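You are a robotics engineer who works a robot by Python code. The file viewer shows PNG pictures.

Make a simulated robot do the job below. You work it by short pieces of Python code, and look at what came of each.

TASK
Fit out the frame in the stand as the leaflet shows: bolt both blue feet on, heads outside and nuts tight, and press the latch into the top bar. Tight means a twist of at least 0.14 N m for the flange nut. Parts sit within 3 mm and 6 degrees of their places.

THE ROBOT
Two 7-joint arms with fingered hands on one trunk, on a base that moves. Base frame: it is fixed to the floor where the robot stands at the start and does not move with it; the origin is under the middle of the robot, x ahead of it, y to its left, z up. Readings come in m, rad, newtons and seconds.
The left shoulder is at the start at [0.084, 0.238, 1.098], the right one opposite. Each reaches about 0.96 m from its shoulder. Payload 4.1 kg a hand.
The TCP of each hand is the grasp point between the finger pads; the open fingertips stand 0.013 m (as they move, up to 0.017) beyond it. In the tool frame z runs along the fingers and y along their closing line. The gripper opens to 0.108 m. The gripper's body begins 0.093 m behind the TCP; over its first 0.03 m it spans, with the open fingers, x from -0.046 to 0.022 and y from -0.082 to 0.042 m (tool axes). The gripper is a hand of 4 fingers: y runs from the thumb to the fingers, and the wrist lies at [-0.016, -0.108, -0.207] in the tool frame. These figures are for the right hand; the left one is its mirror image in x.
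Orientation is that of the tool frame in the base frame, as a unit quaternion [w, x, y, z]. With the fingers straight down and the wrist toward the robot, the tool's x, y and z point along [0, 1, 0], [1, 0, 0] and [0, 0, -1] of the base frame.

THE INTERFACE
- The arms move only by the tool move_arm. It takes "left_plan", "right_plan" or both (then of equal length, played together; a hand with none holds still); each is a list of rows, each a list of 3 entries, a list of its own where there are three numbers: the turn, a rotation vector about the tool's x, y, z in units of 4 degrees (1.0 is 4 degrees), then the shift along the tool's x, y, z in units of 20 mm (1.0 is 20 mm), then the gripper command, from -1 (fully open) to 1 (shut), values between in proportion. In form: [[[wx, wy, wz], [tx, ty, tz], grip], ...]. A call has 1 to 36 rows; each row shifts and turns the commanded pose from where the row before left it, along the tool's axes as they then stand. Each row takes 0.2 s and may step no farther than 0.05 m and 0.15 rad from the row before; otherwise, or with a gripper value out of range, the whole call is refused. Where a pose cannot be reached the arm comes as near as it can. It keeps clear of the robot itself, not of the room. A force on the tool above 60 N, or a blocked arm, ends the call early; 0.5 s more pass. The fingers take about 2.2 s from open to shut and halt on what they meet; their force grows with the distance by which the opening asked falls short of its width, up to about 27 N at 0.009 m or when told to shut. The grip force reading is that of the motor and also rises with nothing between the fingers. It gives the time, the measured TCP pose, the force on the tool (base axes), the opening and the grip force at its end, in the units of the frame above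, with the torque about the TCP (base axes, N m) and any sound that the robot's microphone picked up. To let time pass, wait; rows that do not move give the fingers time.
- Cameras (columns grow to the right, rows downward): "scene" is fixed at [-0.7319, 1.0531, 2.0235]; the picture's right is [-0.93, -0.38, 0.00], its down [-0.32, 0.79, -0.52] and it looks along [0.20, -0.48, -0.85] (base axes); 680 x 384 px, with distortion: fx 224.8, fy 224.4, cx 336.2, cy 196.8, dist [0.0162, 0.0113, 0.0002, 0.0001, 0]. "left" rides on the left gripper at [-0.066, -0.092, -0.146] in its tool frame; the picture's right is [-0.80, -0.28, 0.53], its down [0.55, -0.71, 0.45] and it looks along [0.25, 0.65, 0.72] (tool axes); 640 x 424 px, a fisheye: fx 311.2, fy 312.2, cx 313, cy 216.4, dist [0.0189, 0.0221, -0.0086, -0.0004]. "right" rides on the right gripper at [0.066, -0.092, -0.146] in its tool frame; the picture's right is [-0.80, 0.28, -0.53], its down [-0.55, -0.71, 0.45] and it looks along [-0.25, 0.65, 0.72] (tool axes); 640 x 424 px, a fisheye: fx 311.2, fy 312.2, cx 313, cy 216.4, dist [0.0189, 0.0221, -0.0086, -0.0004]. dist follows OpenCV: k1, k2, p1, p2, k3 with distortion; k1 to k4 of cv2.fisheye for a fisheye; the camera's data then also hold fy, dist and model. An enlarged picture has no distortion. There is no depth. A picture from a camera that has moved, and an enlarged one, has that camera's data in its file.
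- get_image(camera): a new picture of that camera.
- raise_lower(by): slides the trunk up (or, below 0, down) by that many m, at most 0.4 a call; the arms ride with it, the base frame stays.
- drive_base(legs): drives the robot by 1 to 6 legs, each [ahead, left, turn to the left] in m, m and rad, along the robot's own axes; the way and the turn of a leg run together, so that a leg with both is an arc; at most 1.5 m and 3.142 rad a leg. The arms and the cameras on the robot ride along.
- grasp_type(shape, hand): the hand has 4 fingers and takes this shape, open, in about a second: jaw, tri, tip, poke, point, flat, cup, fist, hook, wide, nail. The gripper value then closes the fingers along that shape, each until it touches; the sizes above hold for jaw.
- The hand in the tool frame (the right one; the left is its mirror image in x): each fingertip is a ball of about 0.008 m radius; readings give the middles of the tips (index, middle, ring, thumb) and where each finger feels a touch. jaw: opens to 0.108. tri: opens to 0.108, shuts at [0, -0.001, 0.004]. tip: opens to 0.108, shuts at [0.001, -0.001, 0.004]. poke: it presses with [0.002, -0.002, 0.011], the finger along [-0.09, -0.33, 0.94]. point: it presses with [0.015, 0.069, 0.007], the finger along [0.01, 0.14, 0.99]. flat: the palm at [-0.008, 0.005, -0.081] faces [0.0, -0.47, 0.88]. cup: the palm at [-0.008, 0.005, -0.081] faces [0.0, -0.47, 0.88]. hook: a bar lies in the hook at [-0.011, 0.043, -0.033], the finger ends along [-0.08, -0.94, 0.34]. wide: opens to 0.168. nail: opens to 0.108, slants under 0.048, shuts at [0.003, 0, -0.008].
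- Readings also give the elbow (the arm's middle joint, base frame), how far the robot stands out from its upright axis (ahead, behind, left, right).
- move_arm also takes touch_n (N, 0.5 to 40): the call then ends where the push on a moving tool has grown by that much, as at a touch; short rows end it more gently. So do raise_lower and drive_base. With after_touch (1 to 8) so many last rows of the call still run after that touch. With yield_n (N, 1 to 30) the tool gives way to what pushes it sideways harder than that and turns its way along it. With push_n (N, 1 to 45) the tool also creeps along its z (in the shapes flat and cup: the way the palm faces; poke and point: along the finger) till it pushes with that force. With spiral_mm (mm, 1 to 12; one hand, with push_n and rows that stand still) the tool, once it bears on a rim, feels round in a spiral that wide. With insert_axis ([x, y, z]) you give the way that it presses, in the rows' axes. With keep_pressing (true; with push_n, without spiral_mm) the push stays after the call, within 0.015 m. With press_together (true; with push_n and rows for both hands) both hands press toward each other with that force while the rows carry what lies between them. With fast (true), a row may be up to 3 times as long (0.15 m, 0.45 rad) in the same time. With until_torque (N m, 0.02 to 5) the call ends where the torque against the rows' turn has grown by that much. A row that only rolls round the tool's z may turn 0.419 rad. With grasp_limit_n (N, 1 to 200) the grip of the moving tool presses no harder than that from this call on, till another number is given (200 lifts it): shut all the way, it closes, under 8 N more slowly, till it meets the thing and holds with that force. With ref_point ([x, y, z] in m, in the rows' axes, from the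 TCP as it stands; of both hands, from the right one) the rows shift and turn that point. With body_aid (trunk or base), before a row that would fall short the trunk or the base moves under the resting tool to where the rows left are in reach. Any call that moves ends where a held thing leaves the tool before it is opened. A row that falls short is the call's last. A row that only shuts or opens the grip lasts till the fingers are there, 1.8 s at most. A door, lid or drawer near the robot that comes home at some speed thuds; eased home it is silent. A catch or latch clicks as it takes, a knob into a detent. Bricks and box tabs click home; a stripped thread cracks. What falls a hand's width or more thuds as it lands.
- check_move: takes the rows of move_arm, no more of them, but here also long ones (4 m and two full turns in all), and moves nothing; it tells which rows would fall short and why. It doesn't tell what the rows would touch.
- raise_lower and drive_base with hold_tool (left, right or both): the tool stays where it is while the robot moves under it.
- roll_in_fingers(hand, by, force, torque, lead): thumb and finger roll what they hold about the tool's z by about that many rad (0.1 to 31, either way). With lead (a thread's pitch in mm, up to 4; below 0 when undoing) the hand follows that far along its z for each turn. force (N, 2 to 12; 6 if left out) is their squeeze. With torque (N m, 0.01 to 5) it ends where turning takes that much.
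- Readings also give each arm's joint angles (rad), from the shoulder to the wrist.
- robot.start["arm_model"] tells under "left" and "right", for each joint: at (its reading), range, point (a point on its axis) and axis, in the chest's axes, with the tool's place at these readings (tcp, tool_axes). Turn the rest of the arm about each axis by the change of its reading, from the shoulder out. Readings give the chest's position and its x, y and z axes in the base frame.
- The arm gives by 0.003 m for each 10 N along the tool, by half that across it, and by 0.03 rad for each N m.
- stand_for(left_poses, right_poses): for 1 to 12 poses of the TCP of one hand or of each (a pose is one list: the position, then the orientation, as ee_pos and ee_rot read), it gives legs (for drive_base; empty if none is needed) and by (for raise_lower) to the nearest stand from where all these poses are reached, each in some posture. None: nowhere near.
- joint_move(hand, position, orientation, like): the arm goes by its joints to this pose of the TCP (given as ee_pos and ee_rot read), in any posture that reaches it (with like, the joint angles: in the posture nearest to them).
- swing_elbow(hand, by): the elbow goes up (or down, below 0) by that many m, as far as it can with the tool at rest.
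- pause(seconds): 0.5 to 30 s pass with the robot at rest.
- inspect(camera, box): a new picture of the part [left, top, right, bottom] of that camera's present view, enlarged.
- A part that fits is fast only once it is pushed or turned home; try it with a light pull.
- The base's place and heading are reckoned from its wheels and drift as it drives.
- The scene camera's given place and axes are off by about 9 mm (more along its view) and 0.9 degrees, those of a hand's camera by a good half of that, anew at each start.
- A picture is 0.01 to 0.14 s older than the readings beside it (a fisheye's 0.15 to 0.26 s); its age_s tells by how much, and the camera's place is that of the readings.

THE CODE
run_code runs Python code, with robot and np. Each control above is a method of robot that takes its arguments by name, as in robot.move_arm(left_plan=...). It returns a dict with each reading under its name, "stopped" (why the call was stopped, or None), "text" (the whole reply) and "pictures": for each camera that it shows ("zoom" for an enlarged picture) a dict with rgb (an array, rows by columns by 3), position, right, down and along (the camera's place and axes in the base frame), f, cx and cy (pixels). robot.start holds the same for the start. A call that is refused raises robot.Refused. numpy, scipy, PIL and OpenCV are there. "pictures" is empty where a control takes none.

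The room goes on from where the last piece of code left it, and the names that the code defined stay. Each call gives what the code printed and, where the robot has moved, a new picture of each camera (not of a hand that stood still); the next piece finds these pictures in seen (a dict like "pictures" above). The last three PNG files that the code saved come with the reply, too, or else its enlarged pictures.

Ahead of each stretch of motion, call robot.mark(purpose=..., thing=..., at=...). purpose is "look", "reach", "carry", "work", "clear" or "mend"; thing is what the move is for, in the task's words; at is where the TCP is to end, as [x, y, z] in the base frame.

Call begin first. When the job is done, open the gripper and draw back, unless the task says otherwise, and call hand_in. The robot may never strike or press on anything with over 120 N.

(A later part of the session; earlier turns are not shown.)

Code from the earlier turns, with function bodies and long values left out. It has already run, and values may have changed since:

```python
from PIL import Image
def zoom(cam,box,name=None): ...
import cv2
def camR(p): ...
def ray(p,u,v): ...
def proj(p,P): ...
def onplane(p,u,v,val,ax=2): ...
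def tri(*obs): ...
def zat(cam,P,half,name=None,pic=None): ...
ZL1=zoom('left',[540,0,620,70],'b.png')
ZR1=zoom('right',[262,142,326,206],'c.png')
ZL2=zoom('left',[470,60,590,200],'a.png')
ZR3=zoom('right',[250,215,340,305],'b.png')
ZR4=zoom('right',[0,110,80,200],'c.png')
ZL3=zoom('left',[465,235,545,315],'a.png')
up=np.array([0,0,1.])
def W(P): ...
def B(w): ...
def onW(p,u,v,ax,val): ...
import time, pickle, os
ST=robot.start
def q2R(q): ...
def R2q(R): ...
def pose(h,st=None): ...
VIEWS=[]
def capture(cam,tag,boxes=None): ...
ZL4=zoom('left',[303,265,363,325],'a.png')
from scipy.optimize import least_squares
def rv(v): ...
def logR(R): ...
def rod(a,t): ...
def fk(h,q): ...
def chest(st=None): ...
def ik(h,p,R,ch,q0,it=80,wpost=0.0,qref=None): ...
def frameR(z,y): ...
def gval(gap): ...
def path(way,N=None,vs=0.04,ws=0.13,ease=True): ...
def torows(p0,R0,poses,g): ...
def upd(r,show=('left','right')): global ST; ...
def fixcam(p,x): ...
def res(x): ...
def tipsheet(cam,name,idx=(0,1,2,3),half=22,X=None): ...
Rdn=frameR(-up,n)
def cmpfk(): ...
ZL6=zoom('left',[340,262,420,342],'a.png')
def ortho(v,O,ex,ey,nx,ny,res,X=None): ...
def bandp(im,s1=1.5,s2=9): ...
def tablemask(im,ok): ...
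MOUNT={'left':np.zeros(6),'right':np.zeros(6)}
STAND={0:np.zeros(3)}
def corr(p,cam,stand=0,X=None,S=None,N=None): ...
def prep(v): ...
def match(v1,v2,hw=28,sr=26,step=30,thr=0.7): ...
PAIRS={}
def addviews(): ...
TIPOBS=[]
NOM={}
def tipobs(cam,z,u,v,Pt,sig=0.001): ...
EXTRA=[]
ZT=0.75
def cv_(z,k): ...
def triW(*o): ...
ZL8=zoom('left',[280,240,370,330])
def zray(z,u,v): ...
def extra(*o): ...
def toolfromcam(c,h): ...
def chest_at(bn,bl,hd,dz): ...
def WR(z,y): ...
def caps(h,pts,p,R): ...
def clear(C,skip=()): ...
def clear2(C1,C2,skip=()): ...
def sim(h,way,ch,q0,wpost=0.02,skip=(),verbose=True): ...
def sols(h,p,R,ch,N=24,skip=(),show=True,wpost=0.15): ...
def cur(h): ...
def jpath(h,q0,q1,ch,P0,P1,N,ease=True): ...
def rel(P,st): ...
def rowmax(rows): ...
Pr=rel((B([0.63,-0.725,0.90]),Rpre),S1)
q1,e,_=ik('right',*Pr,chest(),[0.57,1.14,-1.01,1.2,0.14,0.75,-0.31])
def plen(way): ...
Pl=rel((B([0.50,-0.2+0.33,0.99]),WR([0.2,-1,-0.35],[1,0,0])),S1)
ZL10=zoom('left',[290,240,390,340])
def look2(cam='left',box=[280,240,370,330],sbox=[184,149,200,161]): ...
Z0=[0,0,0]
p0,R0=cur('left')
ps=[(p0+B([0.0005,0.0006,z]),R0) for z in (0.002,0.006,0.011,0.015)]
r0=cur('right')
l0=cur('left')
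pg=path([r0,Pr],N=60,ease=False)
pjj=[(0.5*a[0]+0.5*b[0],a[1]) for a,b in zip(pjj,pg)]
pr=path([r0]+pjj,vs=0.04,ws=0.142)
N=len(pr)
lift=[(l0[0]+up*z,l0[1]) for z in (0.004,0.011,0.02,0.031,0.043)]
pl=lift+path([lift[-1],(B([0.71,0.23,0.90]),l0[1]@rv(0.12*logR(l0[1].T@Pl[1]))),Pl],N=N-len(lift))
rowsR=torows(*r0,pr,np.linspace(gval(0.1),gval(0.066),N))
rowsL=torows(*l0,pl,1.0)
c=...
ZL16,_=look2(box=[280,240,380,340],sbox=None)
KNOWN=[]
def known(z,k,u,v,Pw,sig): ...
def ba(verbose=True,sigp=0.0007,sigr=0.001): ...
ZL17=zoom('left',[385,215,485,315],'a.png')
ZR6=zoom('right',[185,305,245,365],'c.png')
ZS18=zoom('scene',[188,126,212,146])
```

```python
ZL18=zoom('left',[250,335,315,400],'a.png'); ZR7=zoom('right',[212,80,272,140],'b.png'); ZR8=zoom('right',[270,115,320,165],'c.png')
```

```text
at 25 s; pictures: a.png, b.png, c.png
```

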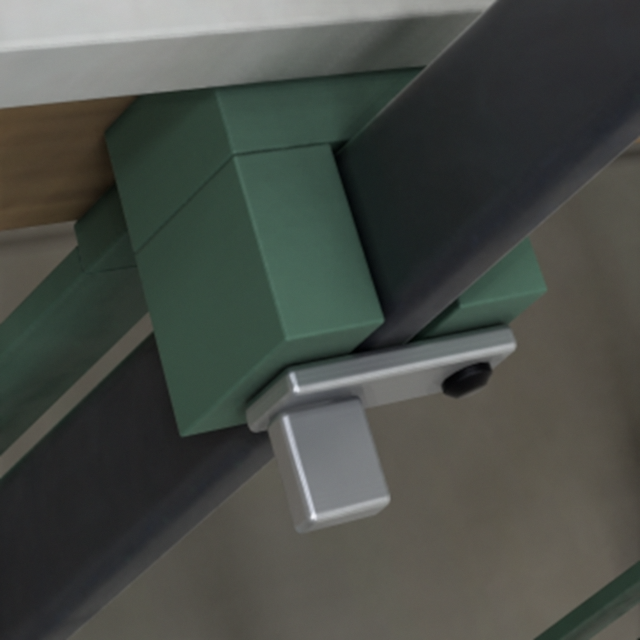

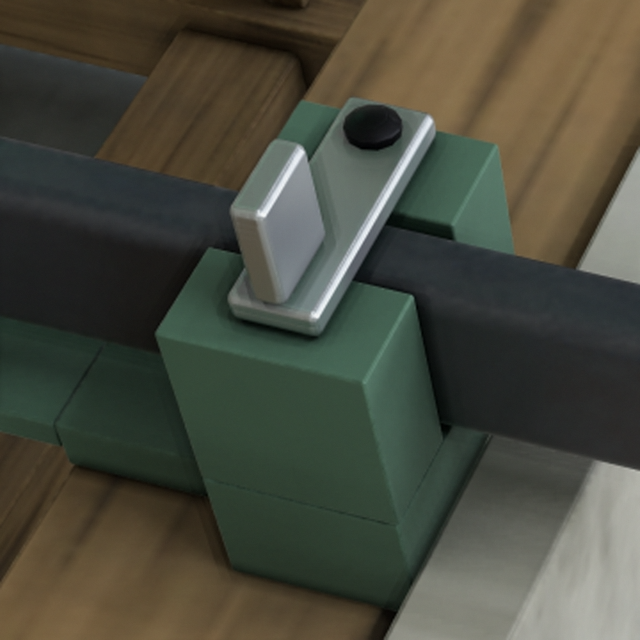

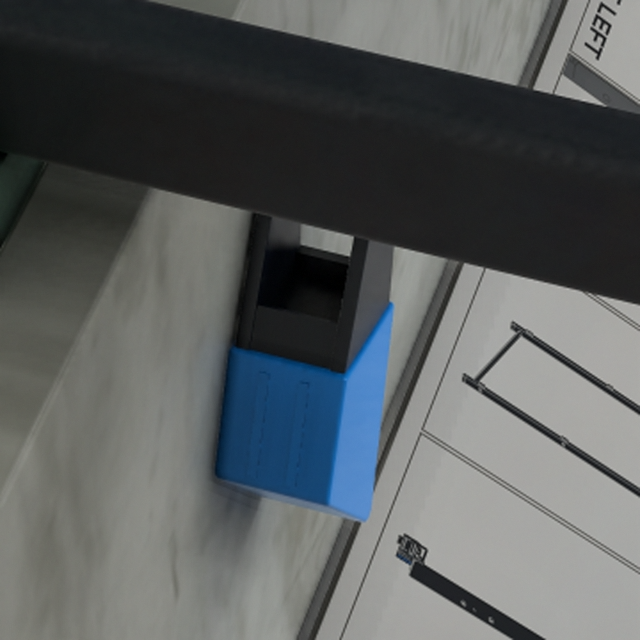

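```python
extra((ZL3,0,244,404),(ZR4,1,118,294),(ZL18,6,286,339))
extra((ZL3,0,464,207),(ZR4,1,372,380),(ZL18,6,546,289))
extra((ZL3,0,107,296),(ZL18,6,234,156))
extra((ZR3,1,239,286),(ZR7,7,498,146)); extra((ZR3,1,320,308),(ZR7,7,453,225)); extra((ZR3,1,458,357),(ZR7,7,364,381))
extra((ZR1,1,398,400),(ZR8,7,346,374),(ZL17,6,203,447)); extra((ZR1,1,273,294),(ZR8,7,392,303),(ZL17,6,153,427))
extra((ZR6,7,458,436),(ZL17,6,403,373),(ZL1,0,540,196))
extra((ZL2,0,138,556),(ZL17,6,203,295)); extra((ZL2,0,294,402),(ZL17,6,411,233)); extra((ZL2,0,75,333),(ZL17,6,304,113))
known(ZL8,3,213,209,[0.7422,0.2193,0.810],0.001)
t0=time.time(); addviews(); ba(); print(time.time()-t0)
print('hole L',triW((ZL2,0,138,556),(ZL17,6,203,295)))
print('loop a',triW((ZL2,0,294,402),(ZL17,6,411,233)),'c',triW((ZL2,0,75,333),(ZL17,6,304,113)),'b',triW((ZL2,0,489,221),(ZL17,6,478,252)))
print('block top outer back',triW((ZL2,0,80,437),(ZL17,6,270,166)),'front',triW((ZL2,0,211,491),(ZL17,6,339,251)))
print('boltA',triW((ZL4,0,189,343),(ZL6,2,152,333),(ZL8,3,213,209)))
print('sock hole corners',triW((ZL4,0,286,374),(ZL6,2,276,394),(ZL10,5,352,306)),triW((ZL4,0,246,414),(ZL6,2,204,433),(ZL10,5,286,345)))
print('sock top',triW((ZL4,0,321,377),(ZL6,2,327,411),(ZL10,5,398,321)),triW((ZL4,0,240,454),(ZL6,2,190,485),(ZL10,5,269,395)),triW((ZL4,0,266,297),(ZL6,2,261,267),(ZL10,5,344,188)))
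print('foot2 hole',triW((ZR6,7,458,436),(ZL17,6,403,373),(ZL1,0,540,196)))
```

```text
(2, 6) 14; (3, 6) 11; (4, 6) 5; (5, 6) 12; 
left [ -1.0841   5.0042  -1.4421  -0.9037   3.0151 -10.1227] +- [0.7351 0.7636 0.8258 0.5253 0.5286 0.8731] 
right [-13.2022   3.0707   9.3504  -6.319   -1.1778  -3.7226] +- [0.8588 0.9225 1.031  0.6858 0.5967 1.0846] 
zt 0.7616 +- 0.0007 stands {}
bad pairs {}
tips [[-0.1, 0.4, -0.3], [0.4, 0.7, -0.9], [-0.2, 3.2, -2.4], [-0.0, 0.6, -0.7], [-1.0, 0.8, -1.4], [-0.5, -0.2, -0.3]] 
extra [0.76 0.3  0.26 0.74 0.87 0.37 0.96 0.44 0.5  0.13 0.27 0.63 0.46 1.01 1.06 0.5  0.28 0.11 0.28]
N last [[-0.2  0.  -0.9  0.1  0.3 -0.4]
 [ 0.8  0.7 -0.5  1.4  0.5  0.2]
 [-1.   0.2  0.4  0.4  0.6  0.6]
 [-0.1 -0.4 -0.  -0.3  0.6  0.9]]
15.976091623306274
hole L (array([0.5934, 0.0574, 0.9962]), array([0.19, 0.19]))
loop a (array([0.5819, 0.048 , 1.0276]), array([0.02, 0.02])) c (array([0.6096, 0.0479, 1.0277]), array([0.17, 0.17])) b (array([0.5817, 0.0197, 1.0276]), array([0.02, 0.02]))
block top outer back (array([0.6024, 0.0568, 1.0194]), array([0.14, 0.14])) front (array([0.5842, 0.0567, 1.019 ]), array([0.12, 0.12]))
boltA (array([0.7416, 0.2191, 0.8112]), array([0.49, 0.13, 0.55]))
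sock hole corners (array([0.7368, 0.2146, 0.791 ]), array([0.15, 0.11, 0.08])) (array([0.7372, 0.2243, 0.79  ]), array([0.25, 0.27, 0.02]))
sock top (array([0.7331, 0.2106, 0.7894]), array([0.2 , 0.04, 0.17])) (array([0.7332, 0.2288, 0.7893]), array([0.04, 0.04, 0.07])) (array([0.7518, 0.2108, 0.7879]), array([0.24, 0.03, 0.27]))
foot2 hole (array([ 0.7881, -0.7368,  0.7864]), array([0.12, 0.25, 0.33]))
at 25 s; pictures: none, as the robot has not moved
```

```python
pts3=np.array([B(triW((ZL3,0,458,289),(ZR4,1,333,409))[0]),B(triW((ZR3,1,237,347),(ZL1,0,549,573))[0]),B(triW((ZR1,1,268,409),(ZL17,6,194,482))[0]),B([0.7416,0.2191,0.8112])])
XS=least_squares(res,np.zeros(6)).x; print(XS)
def plane(z,a,b):
    o,d1=ray(z,*a); o,d2=ray(z,*b); nn=np.cross(d1,d2); return o,nn/np.linalg.norm(nn)
def shank_edges(z,thr,x0,x1,y0,y1):
    g=cv2.cvtColor(z['rgb'],cv2.COLOR_RGB2GRAY); return g
zl=cv_(ZL16,6); zs=fixcam(ZS18,XS); pT,RT=toolfromcam(VIEWS[6]['full'],'left')
im=cv2.convertScaleAbs(ZL16['rgb'],alpha=3.0)[150:350,280:580]; Image.fromarray(cv2.resize(im,None,fx=3,fy=3,interpolation=cv2.INTER_CUBIC)).save('a.png')
m=(cv2.cvtColor(ZS18['rgb'],cv2.COLOR_RGB2GRAY)<40); m[:, :372]=0; m[:,440:]=0; m[:95]=0; m[158:]=0
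ys,xs=np.nonzero(m); c=np.array([xs.mean(),ys.mean()]); u_,s_,vt=np.linalg.svd(np.c_[xs,ys]-c,full_matrices=False); print(c,vt[0])
o1,n1=plane(zl,(335,222),(524,290)); o2,n2=plane(zs,tuple(c-20*vt[0]),tuple(c+20*vt[0]))
d=np.cross(n1,n2); d/=np.linalg.norm(d); d*=np.sign(d@RT[:,2]); print('axis in tool',RT.T@d,'plane angle',np.degrees(np.arccos(abs(n1@n2))))
print('tip by stereo',RT.T@(tri((zl,533,294),(zs,624/1.5,167/1.5))[0]-pT))
H=pT+RT@np.array([-0.0007,0.0015,0.008]); print('head off plane',(H-o1)@n1,(H-o2)@n2)
o,dd=ray(zl,533,294)
for t in np.arange(0.20,0.235,0.005): X=o+dd*t; print(round(t,3),RT.T@(X-pT),np.linalg.norm(X-H))
```

```text
[ 0.0102 -0.0013  0.0161 -0.0003 -0.0057 -0.0004]
[395.7949 130.8638] [-0.7072  0.707 ]
axis in tool [0.3132 0.5003 0.8072] plane angle 0.8610448043438412
tip by stereo [-0.0184 -0.0108  0.0373]
head off plane 0.0005743703427857832 -0.0016194061323040745
0.2 [-0.0212 -0.0174  0.0244] 0.03236599096447377
0.205 [-0.0201 -0.0154  0.0288] 0.03304952226479623
0.21 [-0.0189 -0.0133  0.0332] 0.034452641012702075
0.215 [-0.0178 -0.0112  0.0376] 0.03649243789566526
0.22 [-0.0167 -0.0091  0.042 ] 0.03906931755723213
0.225 [-0.0156 -0.0071  0.0464] 0.04208473743777798
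0.23 [-0.0144 -0.005   0.0508] 0.045451498061401405
at 25 s; pictures: a.png
```

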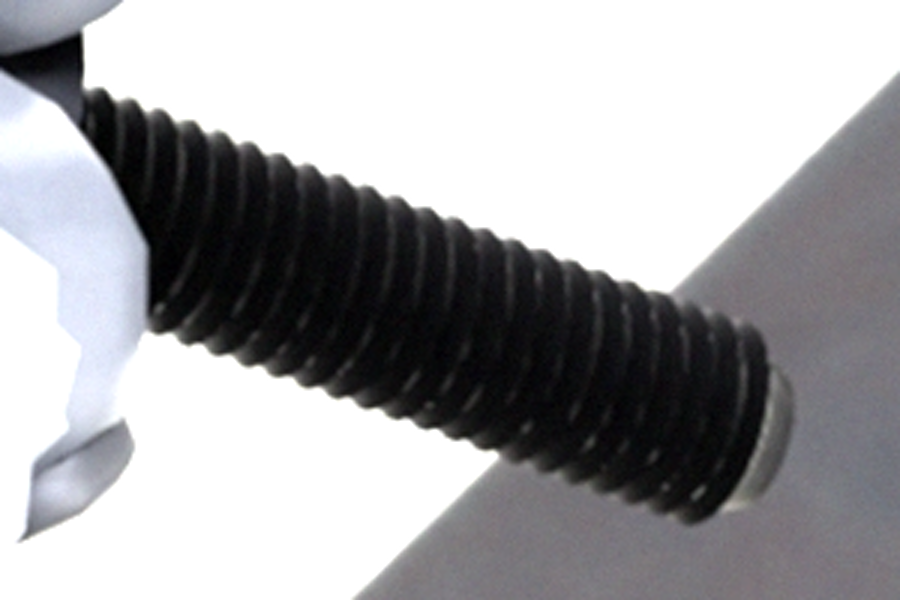

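```python
def minrot(a,b):
    a=np.array(a,float);b=np.array(b,float);a/=np.linalg.norm(a);b/=np.linalg.norm(b); c=np.cross(a,b); s=np.linalg.norm(c)
    return np.eye(3) if s<1e-9 else rod(c/s,np.arctan2(s,a@b))
tipT=np.array([-0.0173,-0.0102,0.040]); dT=tipT-np.array([-0.0007,0.0015,0.008]); dT/=np.linalg.norm(dT)
Rb=rod(up,np.radians(-25))@Rdn@minrot(dT,[0,0,1])
SA=B([0.742,0.2195,0.789])
Pb=(SA+0.014*up-Rb@tipT,Rb); print(W(Pb[0]),W(Rb[:,2]))
l0=cur('left')
way=[l0,(B([0.70,0.225,0.95]),l0[1]@rv(0.45*logR(l0[1].T@Rb))),(Pb[0]+0.03*up,l0[1]@rv(0.93*logR(l0[1].T@Rb))),Pb]
pl=path(way,vs=0.03,ws=0.11); print(len(pl))
_=sim('left',[l0]+pl,chest(),ST['left_joint angles'],skip=('index','thumb'),wpost=0)
rowsL=torows(*l0,pl,1.0); c=robot.check_move(left_plan=rowsL); print(c['text'][:40],rowmax(rowsL))
```

```text
[0.7373 0.2187 0.8475] [ 0.4649  0.2665 -0.8443]
17
left err 0.000 margin 0.24 q [ 0.35  0.9  -0.41  2.07  0.16 -1.2   0.46] elbow [0.34 0.45 0.87] (np.float64(0.109), 'cam', 'loopL', [0.73, 0.22, 0.88])
every row is in reach
left fingertips at (np.float64(0.10588869456885752), np.float64(0.02028084279239412))
at 25 s; pictures: scene
```

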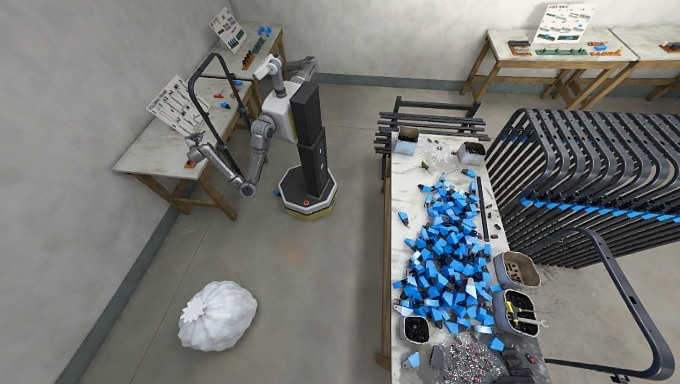

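```python
robot.mark(purpose='mend',thing='bolt for the left foot',at=Pb[0].tolist())
r=upd(robot.move_arm(left_plan=rowsL),('left',)); print(ST['left_fingertips'])
ZL19,ZS19=look2(box=[290,235,400,345],sbox=[183,146,203,161])
```

```text
t 28.9 stopped: None
left W [0.7372 0.2206 0.8459] F(W) [-0.2413  0.2679 -0.7   ] T(W) [-0.0365 -0.0217  0.01  ] gap 0.0002 gf 4.8 elbowW [0.3327 0.4562 0.872 ] q [0.332, 0.902, -0.396, 2.084, 0.152, -1.203, 0.456]
  > left_touch: [[-0.0051, 0.0039, 0.0063], [0.0048, 0.0035, 0.0121], -, [-0.0009, -0.0021, 0.0059]]
  > left joints allow a turn about the tool's z of: [4.538, -3.84]
[[-0.0102, 0.0072, 0.0052], [0.0102, 0.0056, 0.0047], [0.0265, -0.006, -0.065], [-0.0007, -0.0082, 0.0019]]
at 29 s; pictures: scene, left, a.png, b.png
```

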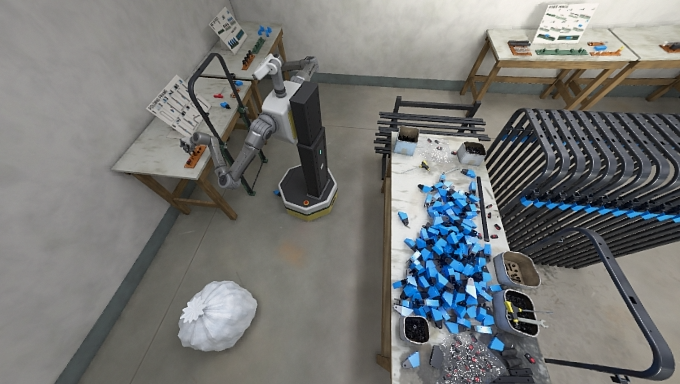

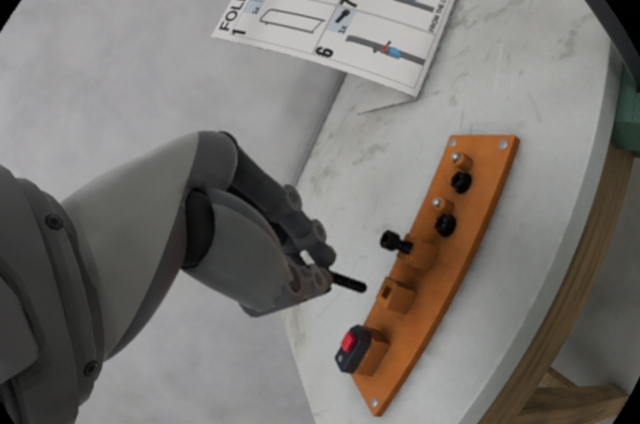

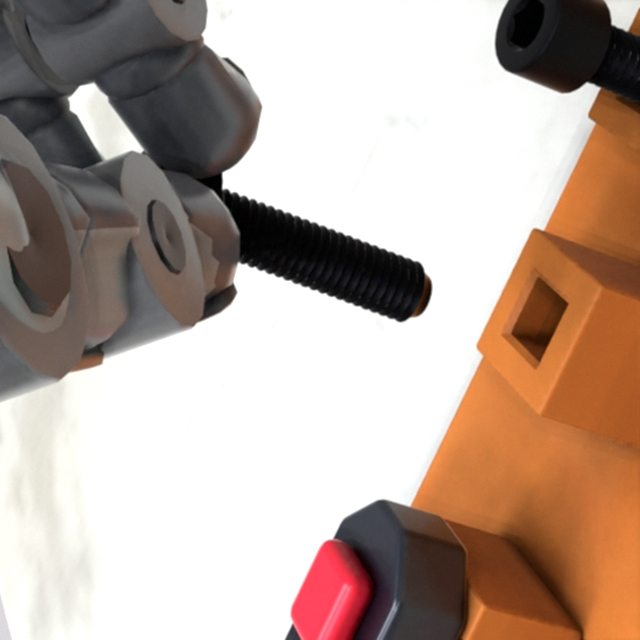

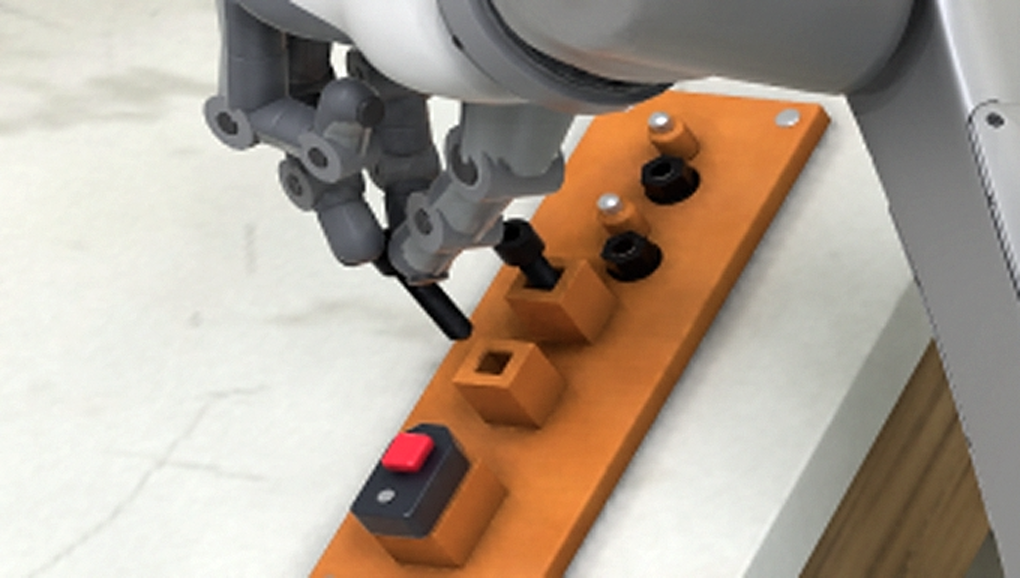

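```python
def cc(z,cam,stand=0): return corr(z,cam,stand)
zl=cc(ZL19,'left'); zs=fixcam(ZS19,XS)
hole,e1=tri((zl,536,318),(zs,492/1.5,363/1.5)); tip,e2=tri((zl,424,294),(zs,461/1.5,331/1.5))
print(W(hole),e1,W(tip),e2,W(tip-hole)*1000, onW(zl,536,318,2,0.789))
o1,n1=plane(zl,(245,228),(414,290)); o2,n2=plane(zs,(420/1.5,288/1.5),(461/1.5,331/1.5)); d=np.cross(n1,n2); d/=np.linalg.norm(d); print(W(d),np.degrees(np.arccos(abs(n1@n2))))
```

```text
[0.7427 0.2195 0.7889] [0.0004942470720182967, 0.000494247072018144] [0.7424 0.2212 0.8053] [0.0004419810972288581, 0.00044198109722916096] [-0.2186  1.702  16.411 ] [0.7417 0.2194 0.789 ]
[-0.103  -0.0071 -0.9947] 51.82051727008159
at 29 s; pictures: none, as the robot has not moved
```

```python
l0=cur('left'); tipw=tip-(hole-B([0.7417,0.2194,0.789])); tipT=l0[1].T@(tipw-l0[0]); print(tipT)
Rb=minrot(d*np.sign(-d[2]),-up)@l0[1]
tgt=lambda h:(B([0.7417,0.2194,0.789+h])-Rb@tipT,Rb)
pl=path([l0,tgt(0.005)],N=4,ease=False)+[tgt(h) for h in (0.001,-0.003,-0.008,-0.013,-0.017)]
robot.mark(purpose='mend',thing='bolt for the left foot',at=pl[-1][0].tolist())
r=upd(robot.move_arm(left_plan=torows(*l0,pl,1.0),touch_n=2.5),('left',)); print(ST['left_fingertips'])
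ZL20,ZS20=look2(box=[290,235,400,345],sbox=[183,146,203,161])
```

```text
[-0.0174 -0.0105  0.0371]
t 31.5 stopped: stopped in row 9 (left hand): the force on the tool changed by as much as was asked; the commanded pose now lies on the row's line, as far along as the tool got
left W [0.733  0.217  0.8143] F(W) [ 1.1172  0.3344 -0.4   ] T(W) [-0.0388  0.0099 -0.02  ] gap 0.0001 gf 5.2 elbowW [0.3014 0.4448 0.8391] q [0.234, 0.826, -0.408, 2.044, -0.063, -1.068, 0.492]
  > left_touch: [[-0.0055, 0.0058, 0.0073], [0.0062, 0.0053, 0.0118], -, [-0.0011, -0.0008, 0.0064]]
  > left joints allow a turn about the tool's z of: [4.712, -3.84]
  > stopped in row 9 (left hand): the force on the tool changed by as much as was asked; the commanded pose now lies on the row's line, as far along as the tool got
[[-0.0102, 0.0072, 0.0052], [0.0102, 0.0056, 0.0047], [0.0265, -0.006, -0.065], [-0.002, -0.0063, 0.0016]]
at 32 s; pictures: scene, left, a.png, b.png
```

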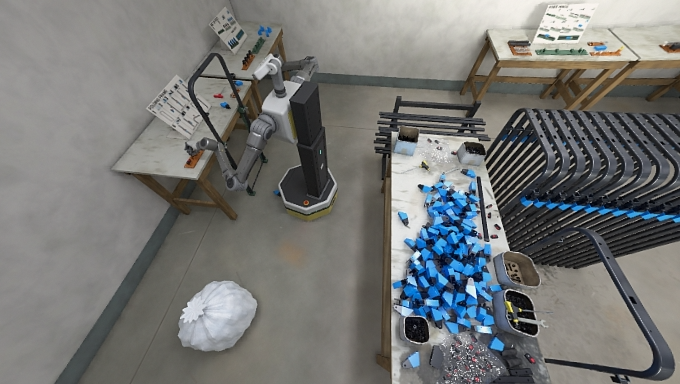

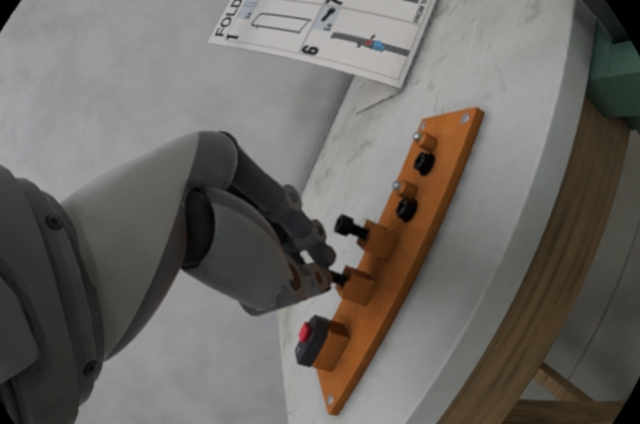

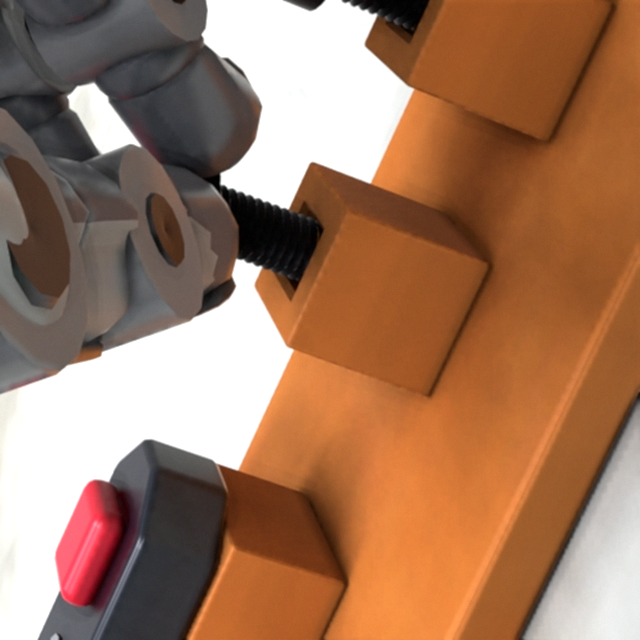

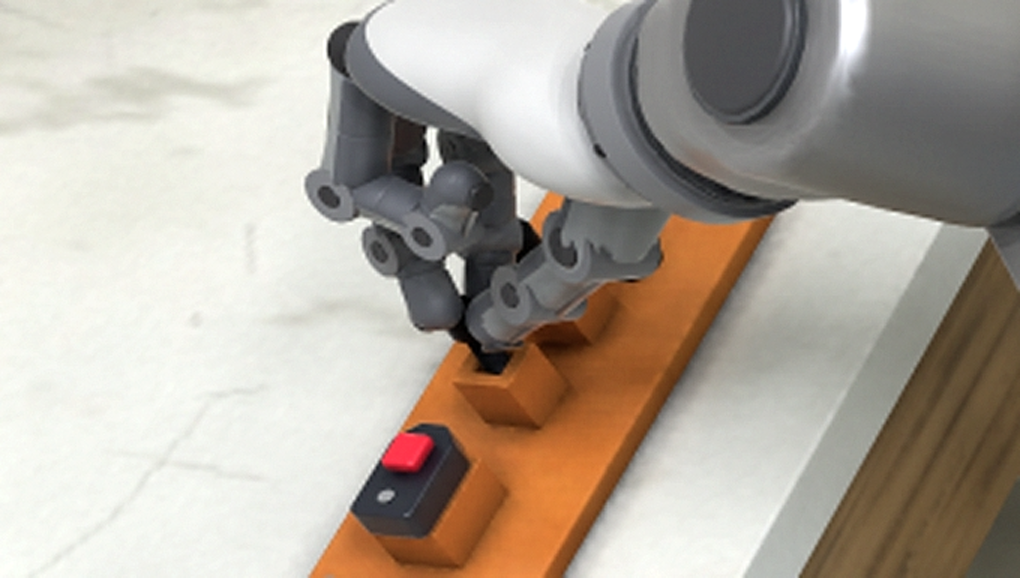

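```python
l0=cur('left'); P1=(B([0.7415,0.2193,0.838]),Rdn)
robot.mark(purpose='mend',thing='bolt for the left foot',at=P1[0].tolist())
pl=[l0,l0]+path([l0,(l0[0]+0.016*up,l0[1]@rv(0.15*logR(l0[1].T@Rdn))),P1],ws=0.13,vs=0.01)
gs=[gval(0.014),gval(0.026)]+list(np.linspace(gval(0.03),gval(0.08),len(pl)-2))
r=upd(robot.move_arm(left_plan=torows(*l0,pl,gs),grasp_limit_n=5),('left',))
r=upd(robot.grasp_type(shape='nail',hand='left'),('left',)); print(ST['left_fingertips'])
ZL21,ZS21=look2(box=[290,235,400,345],sbox=[183,146,203,161])
```

```text
t 34.8 stopped: None
left W [0.7399 0.2176 0.8383] F(W) [ 0.8018  0.3116 -1.2   ] T(W) [ 0.0144 -0.0243  0.    ] gap 0.0759 gf 0.0 elbowW [0.3869 0.3926 0.8641] q [0.506, 0.744, -0.209, 1.916, 0.489, -1.642, 0.71]
  > left joints allow a turn about the tool's z of: [3.665, -0.698]
t 35.7 stopped: None
left W [0.7422 0.2183 0.838 ] F(W) [-0.6574 -0.5548  0.    ] T(W) [ 0.012 -0.034 -0.02 ] gap 0.0999 gf 0.0 elbowW [0.3869 0.3926 0.8641] q [0.508, 0.744, -0.209, 1.913, 0.49, -1.642, 0.71]
[[-0.0003, 0.061, 0.0027], [0.0105, -0.0033, -0.0506], [0.0269, -0.0073, -0.061], [0.0072, -0.061, 0.001]]
at 36 s; pictures: scene, left, a.png, b.png
```

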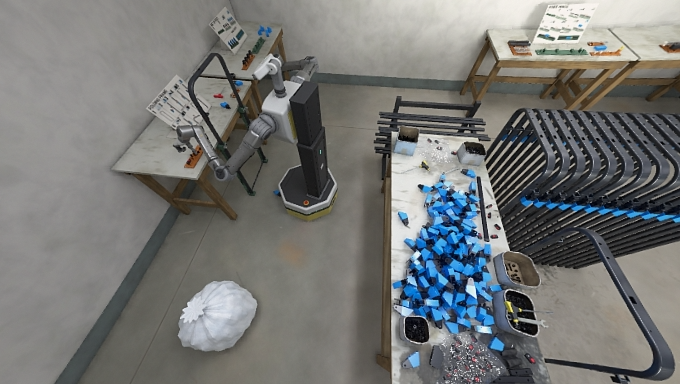

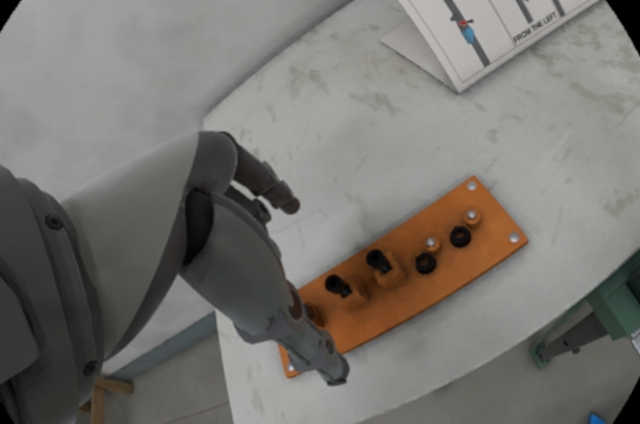

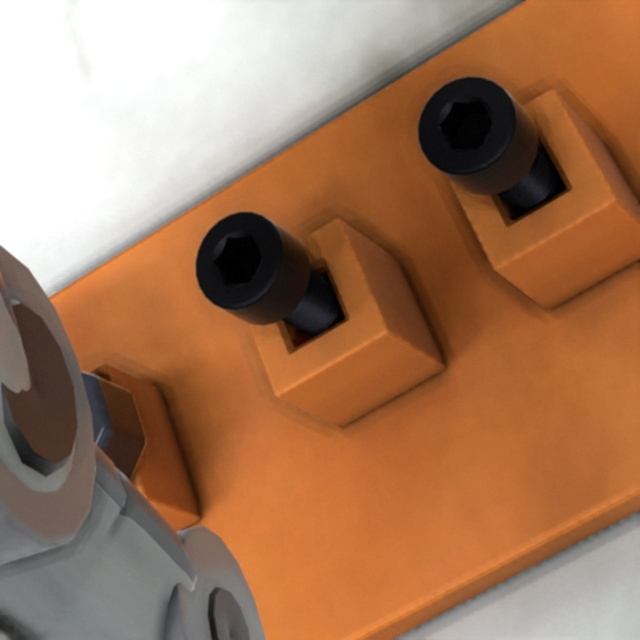

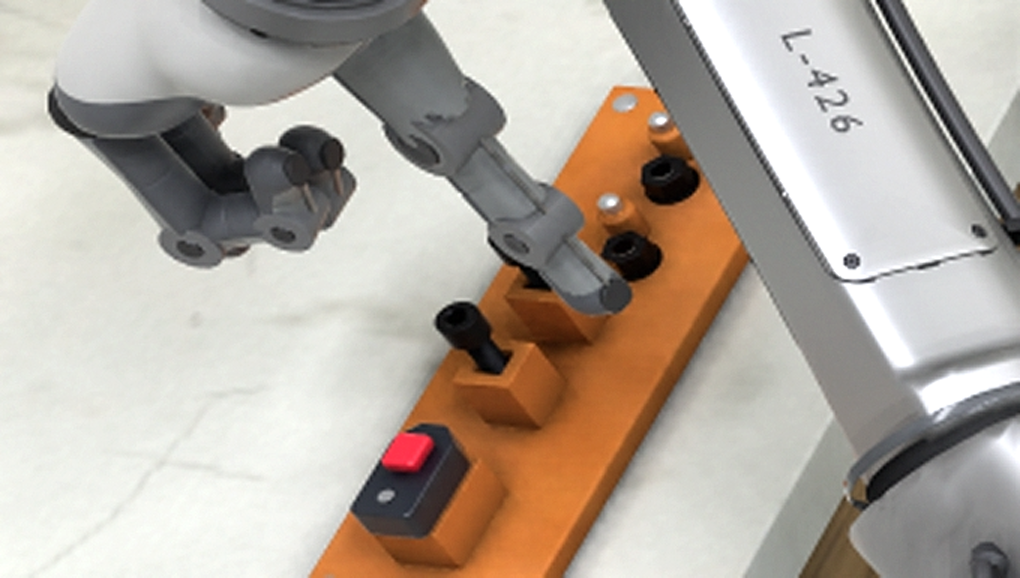

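```python
zl=cc(ZL21,'left'); top=onW(zl,238,259,2,0.811); print('top',top, 'B',onW(zl,465,125,2,0.811))
l0=cur('left'); P1=(B([top[0],top[1]+0.001,0.812]),Rdn)
robot.mark(purpose='mend',thing='bolt for the left foot',at=P1[0].tolist())
pl=path([l0,P1],N=8)
r=upd(robot.move_arm(left_plan=torows(*l0,pl,np.linspace(gval(0.09),gval(0.024),8)),grasp_limit_n=5),('left',)); print(ST['left_fingertips'],W(cur('left')[0]))
ZL22,ZS22=look2(box=[270,230,370,330],sbox=[184,149,200,161])
```

```text
top [0.7425 0.2173 0.811 ] B [0.7418 0.1836 0.811 ]
t 40.5 stopped: None
left W [0.7405 0.2199 0.8143] F(W) [-0.8018 -0.3116 -0.8   ] T(W) [ 0.0217 -0.0365  0.    ] gap 0.0294 gf 4.8 elbowW [0.3779 0.3903 0.856 ] q [0.475, 0.728, -0.222, 1.89, 0.464, -1.597, 0.709]
  > left joints allow a turn about the tool's z of: [3.665, -0.873]
[[-0.0014, 0.022, -0.0076], [0.0106, -0.0036, -0.0506], [0.0269, -0.0073, -0.061], [-0.0004, -0.0233, -0.0089]] [0.7402 0.2197 0.813 ]
at 40 s; pictures: scene, left, a.png, b.png
```

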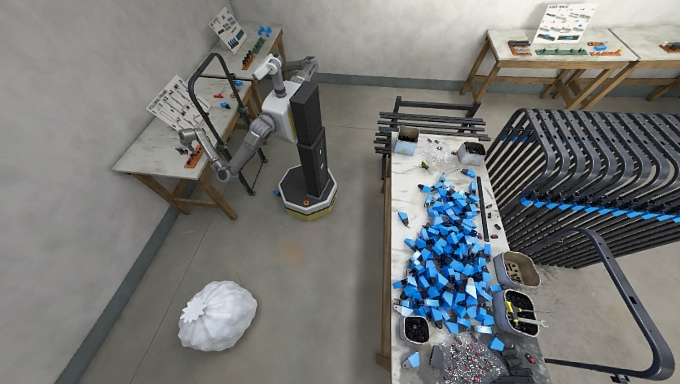

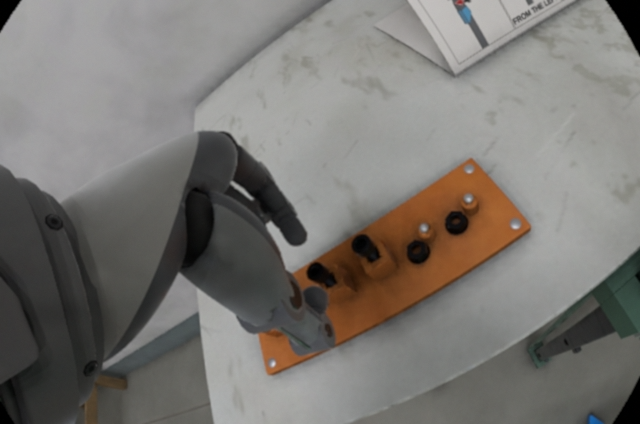

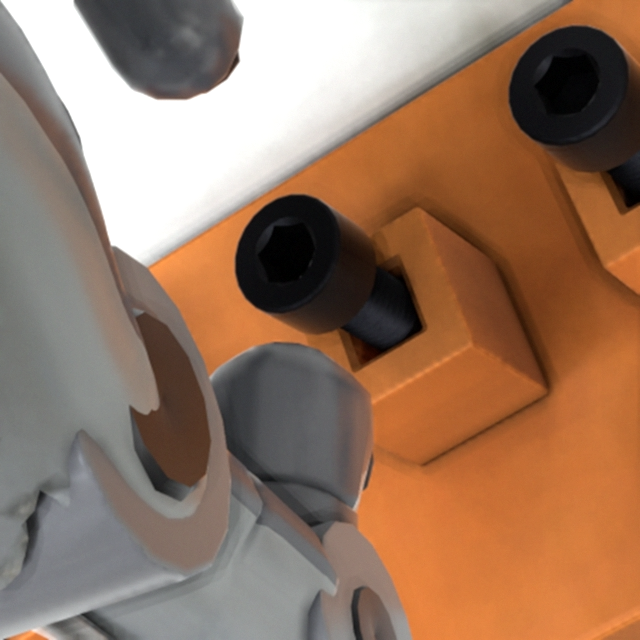

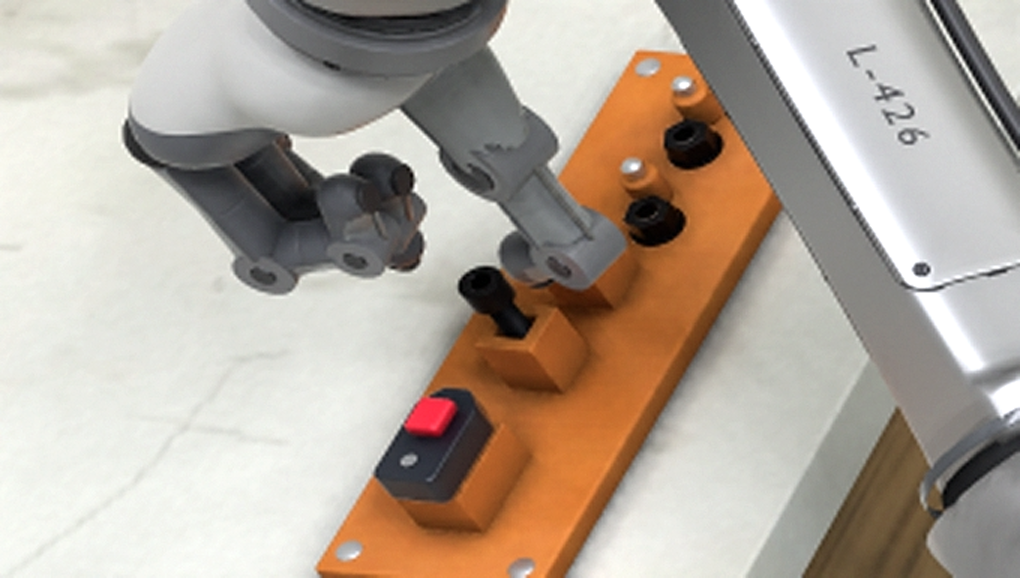

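```python
zl=cc(ZL22,'left'); top=onW(zl,286,252,2,0.811); print('top',top)
l0=cur('left'); P1=(B([top[0]+0.0005,top[1]+0.0018,0.8025]),Rdn)
pl=path([l0,P1],N=3,ease=False)
r=upd(robot.move_arm(left_plan=torows(*l0,pl,[gval(0.022),gval(0.02),gval(0.018)])+[[Z0,Z0,1.0],[Z0,Z0,1.0]],grasp_limit_n=5),('left',)); print(ST['left_fingertips'],W(cur('left')[0]))
ZL23,ZS23=look2(box=[270,230,370,330],sbox=[184,149,200,161])
```

```text
top [0.7399 0.2181 0.811 ]
t 42.9 stopped: None
left W [0.7414 0.2182 0.8039] F(W) [-0.2185 -0.0475  2.8   ] T(W) [ 0.0144 -0.0243  0.02  ] gap 0.005 gf 5.0 elbowW [0.3757 0.3902 0.8514] q [0.463, 0.721, -0.229, 1.88, 0.45, -1.574, 0.707]
  > left_touch: [[0.0005, 0.0059, -0.0012], -, -, [0.0025, -0.0061, -0.0025]]
  > left joints allow a turn about the tool's z of: [3.665, -0.873]
[[-0.0031, 0.0101, -0.0075], [0.0088, -0.0036, -0.0587], [0.0274, -0.0077, -0.0658], [-0.0019, -0.0121, -0.009]] [0.7423 0.2192 0.8036]
at 43 s; pictures: scene, left, a.png, b.png
```

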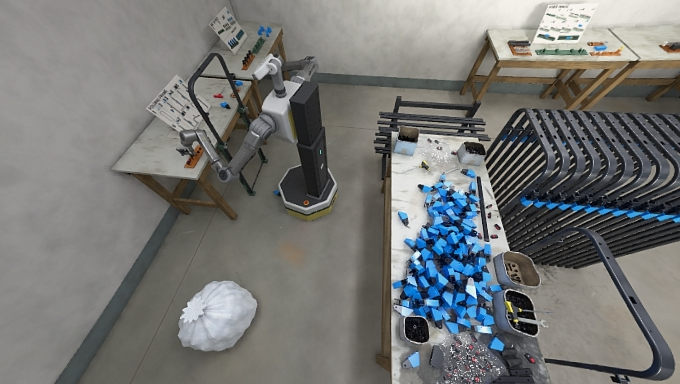

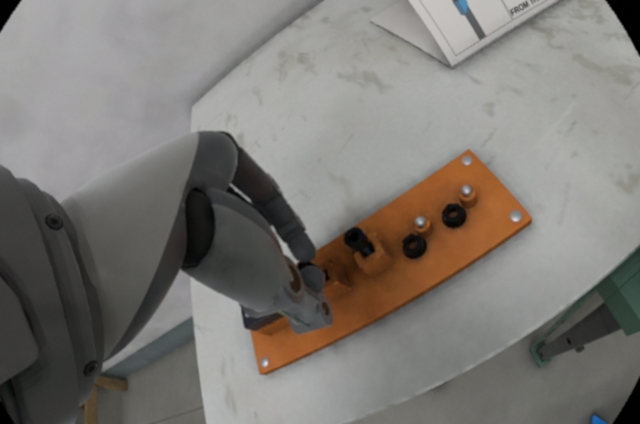

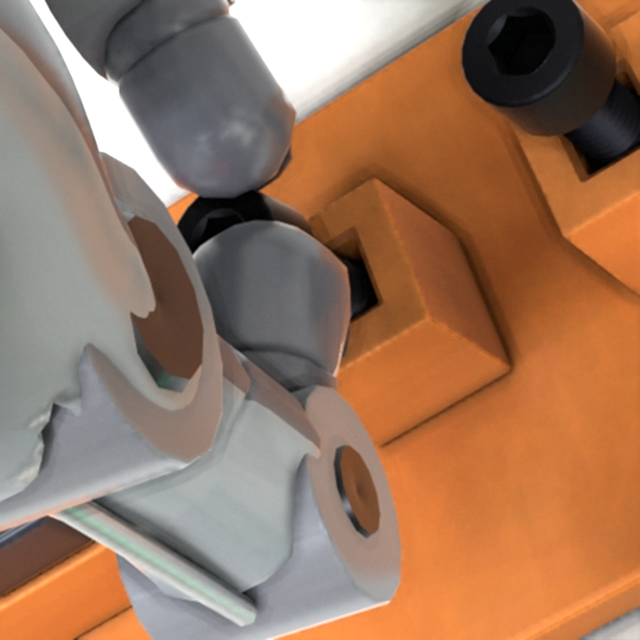

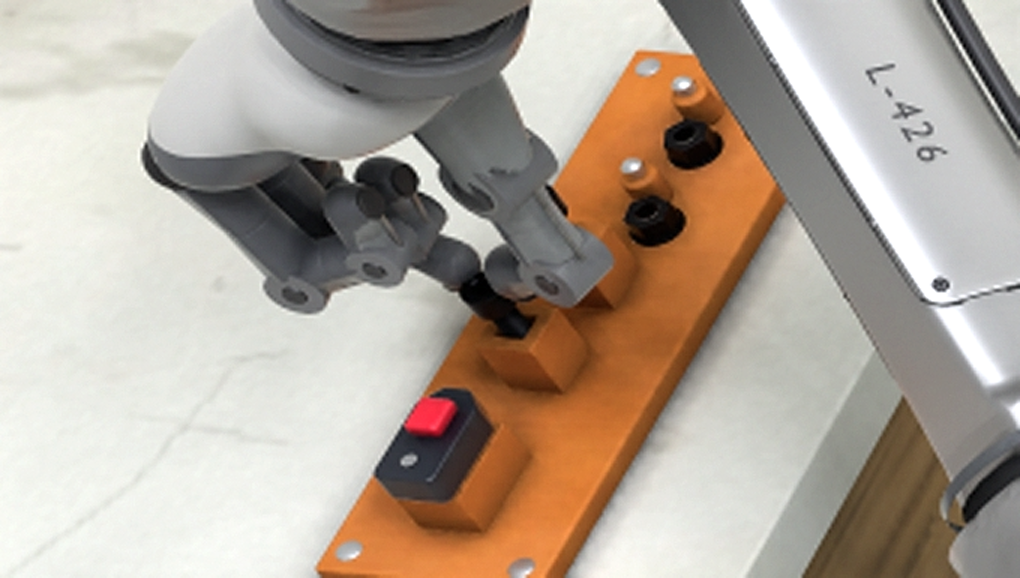

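```python
zl=cc(ZL23,'left'); zs=fixcam(ZS23,XS); pT,RT=cur('left')
def localscene(zs,P,u,v):
    q=dict(zs); c=proj(zs,P)[0]; q['cx']=zs['cx']+u-c[0]; q['cy']=zs['cy']+v-c[1]; return q
cor=onW(zl,432,319,2,0.789); print('corner',cor, proj(zs,B(cor))[0]*1.5)
for w in ([0.7332,0.2288,0.7893],[0.7331,0.2106,0.7894],[0.7518,0.2108,0.7879],[0.7518,0.2288,0.789],[0.7425,0.2195,0.811]): print(w,proj(zs,B(w))[0]*1.5)
im=cv2.resize(cv2.convertScaleAbs(ZS23['rgb'],alpha=1.8)[140:280,250:420],None,fx=6,fy=6,interpolation=cv2.INTER_CUBIC)
def mk(P,col,r=3):
    c=(proj(zs,P)[0]-[250,140]+0.5)*6; cv2.circle(im,(int(c[0]),int(c[1])),r,col,1)
for w in ([0.7332,0.2288,0.7893],[0.7331,0.2106,0.7894],[0.7518,0.2288,0.789],[0.7425,0.2195,0.811]): mk(B(w),(0,255,0))
for t in (ST['left_fingertips'][0],ST['left_fingertips'][3]): mk(pT+RT@np.array(t),(255,255,0),5)
for t in ([0.0005,0.0059,-0.0012],[0.0025,-0.0061,-0.0025]): mk(pT+RT@np.array(t),(255,0,0),4)
Image.fromarray(im).save('b.png')
im=cv2.convertScaleAbs(ZL23['rgb'],alpha=1.8).copy()
for t,col in ((ST['left_fingertips'][0],(255,255,0)),(ST['left_fingertips'][3],(255,255,0)),([0.0005,0.0059,-0.0012],(255,0,0)),([0.0025,-0.0061,-0.0025],(255,0,0))):
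    c=proj(zl,pT+RT@np.array(t))[0]; cv2.circle(im,(int(c[0]),int(c[1])),4,col,1)
Image.fromarray(im).save('a.png')
```

```text
corner [0.7346 0.2106 0.789 ] [554.3437 308.7778]
[0.7332, 0.2288, 0.7893] [531.2861 352.7893]
[0.7331, 0.2106, 0.7894] [558.1301 308.3828]
[0.7518, 0.2108, 0.7879] [503.5307 306.8483]
[0.7518, 0.2288, 0.789] [474.8632 348.0964]
[0.7425, 0.2195, 0.811] [477.6492 279.3827]
at 43 s; pictures: b.png, a.png
```

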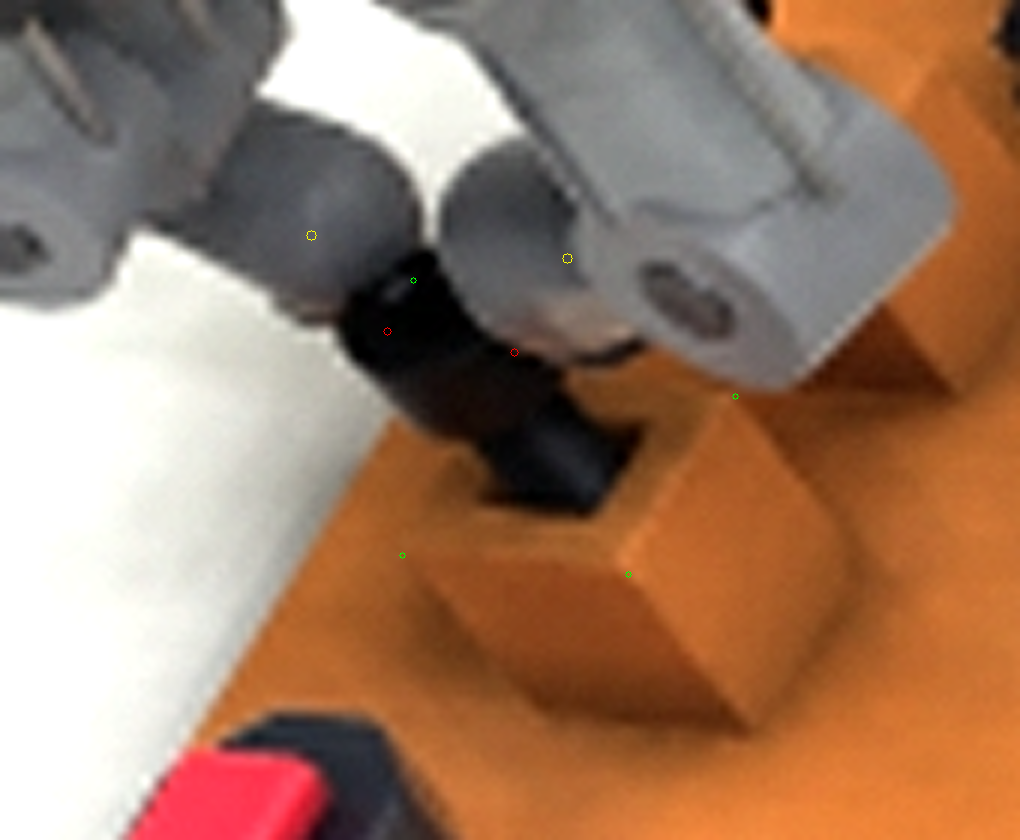

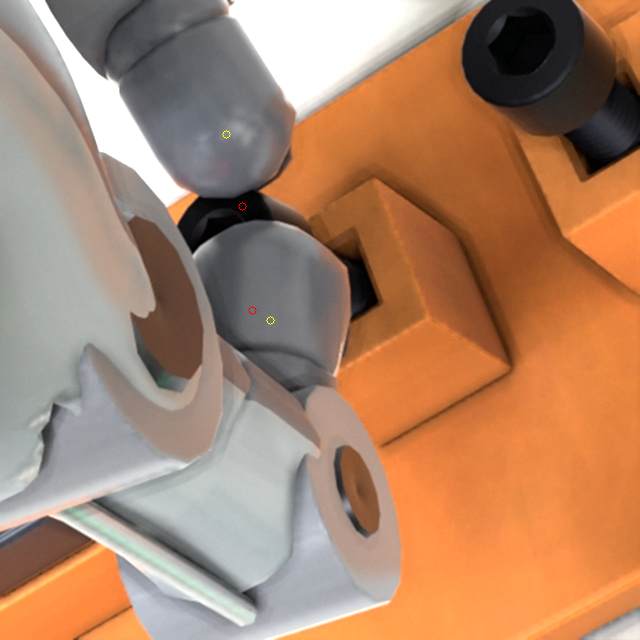

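```python
z19=cc(ZL19,'left'); z20=cc(ZL20,'left')
def T3(*o):
    X,e=tri(*o); return W(X),np.round(np.array(e)*1000,2)
print('B top',T3((cv_(ZL6,2),434,177),(cv_(ZL10,5),490,78),(cc(ZL21,'left'),465,125),(z19,526,22)))
print('sock corner',T3((cv_(ZL6,2),327,411),(cv_(ZL10,5),398,321),(cc(ZL21,'left'),387,332),(z19,603,287),(z20,347,210)))
print('sock corner2',T3((cv_(ZL6,2),190,485),(cv_(ZL10,5),269,395),(z19,539,415),(z20,289,346)))
print('sock bottom',T3((cv_(ZL6,2),386,446),(cv_(ZL10,5),468,364),(z20,490,265)))
print('B underside edge etc', [onW(z19,u,v,0,0.742) for u,v in ((526,22),(585,42))])
Image.fromarray(cv2.resize(cv2.convertScaleAbs(ZL19['rgb'][:200,440:],alpha=2.5),None,fx=3,fy=3,interpolation=cv2.INTER_CUBIC)).save('a.png')
```

```text
B top (array([0.743 , 0.1848, 0.8077]), array([0.44, 0.45, 0.87, 0.07]))
sock corner (array([0.7333, 0.2106, 0.7893]), array([0.22, 0.32, 1.23, 0.84, 0.91]))
sock corner2 (array([0.7332, 0.2288, 0.7892]), array([0.04, 0.14, 0.51, 0.47]))
sock bottom (array([0.7329, 0.2108, 0.7705]), array([0.16, 0.22, 0.37]))
B underside edge etc [array([0.742 , 0.1847, 0.8083]), array([0.742 , 0.1843, 0.7996])]
at 43 s; pictures: a.png
```

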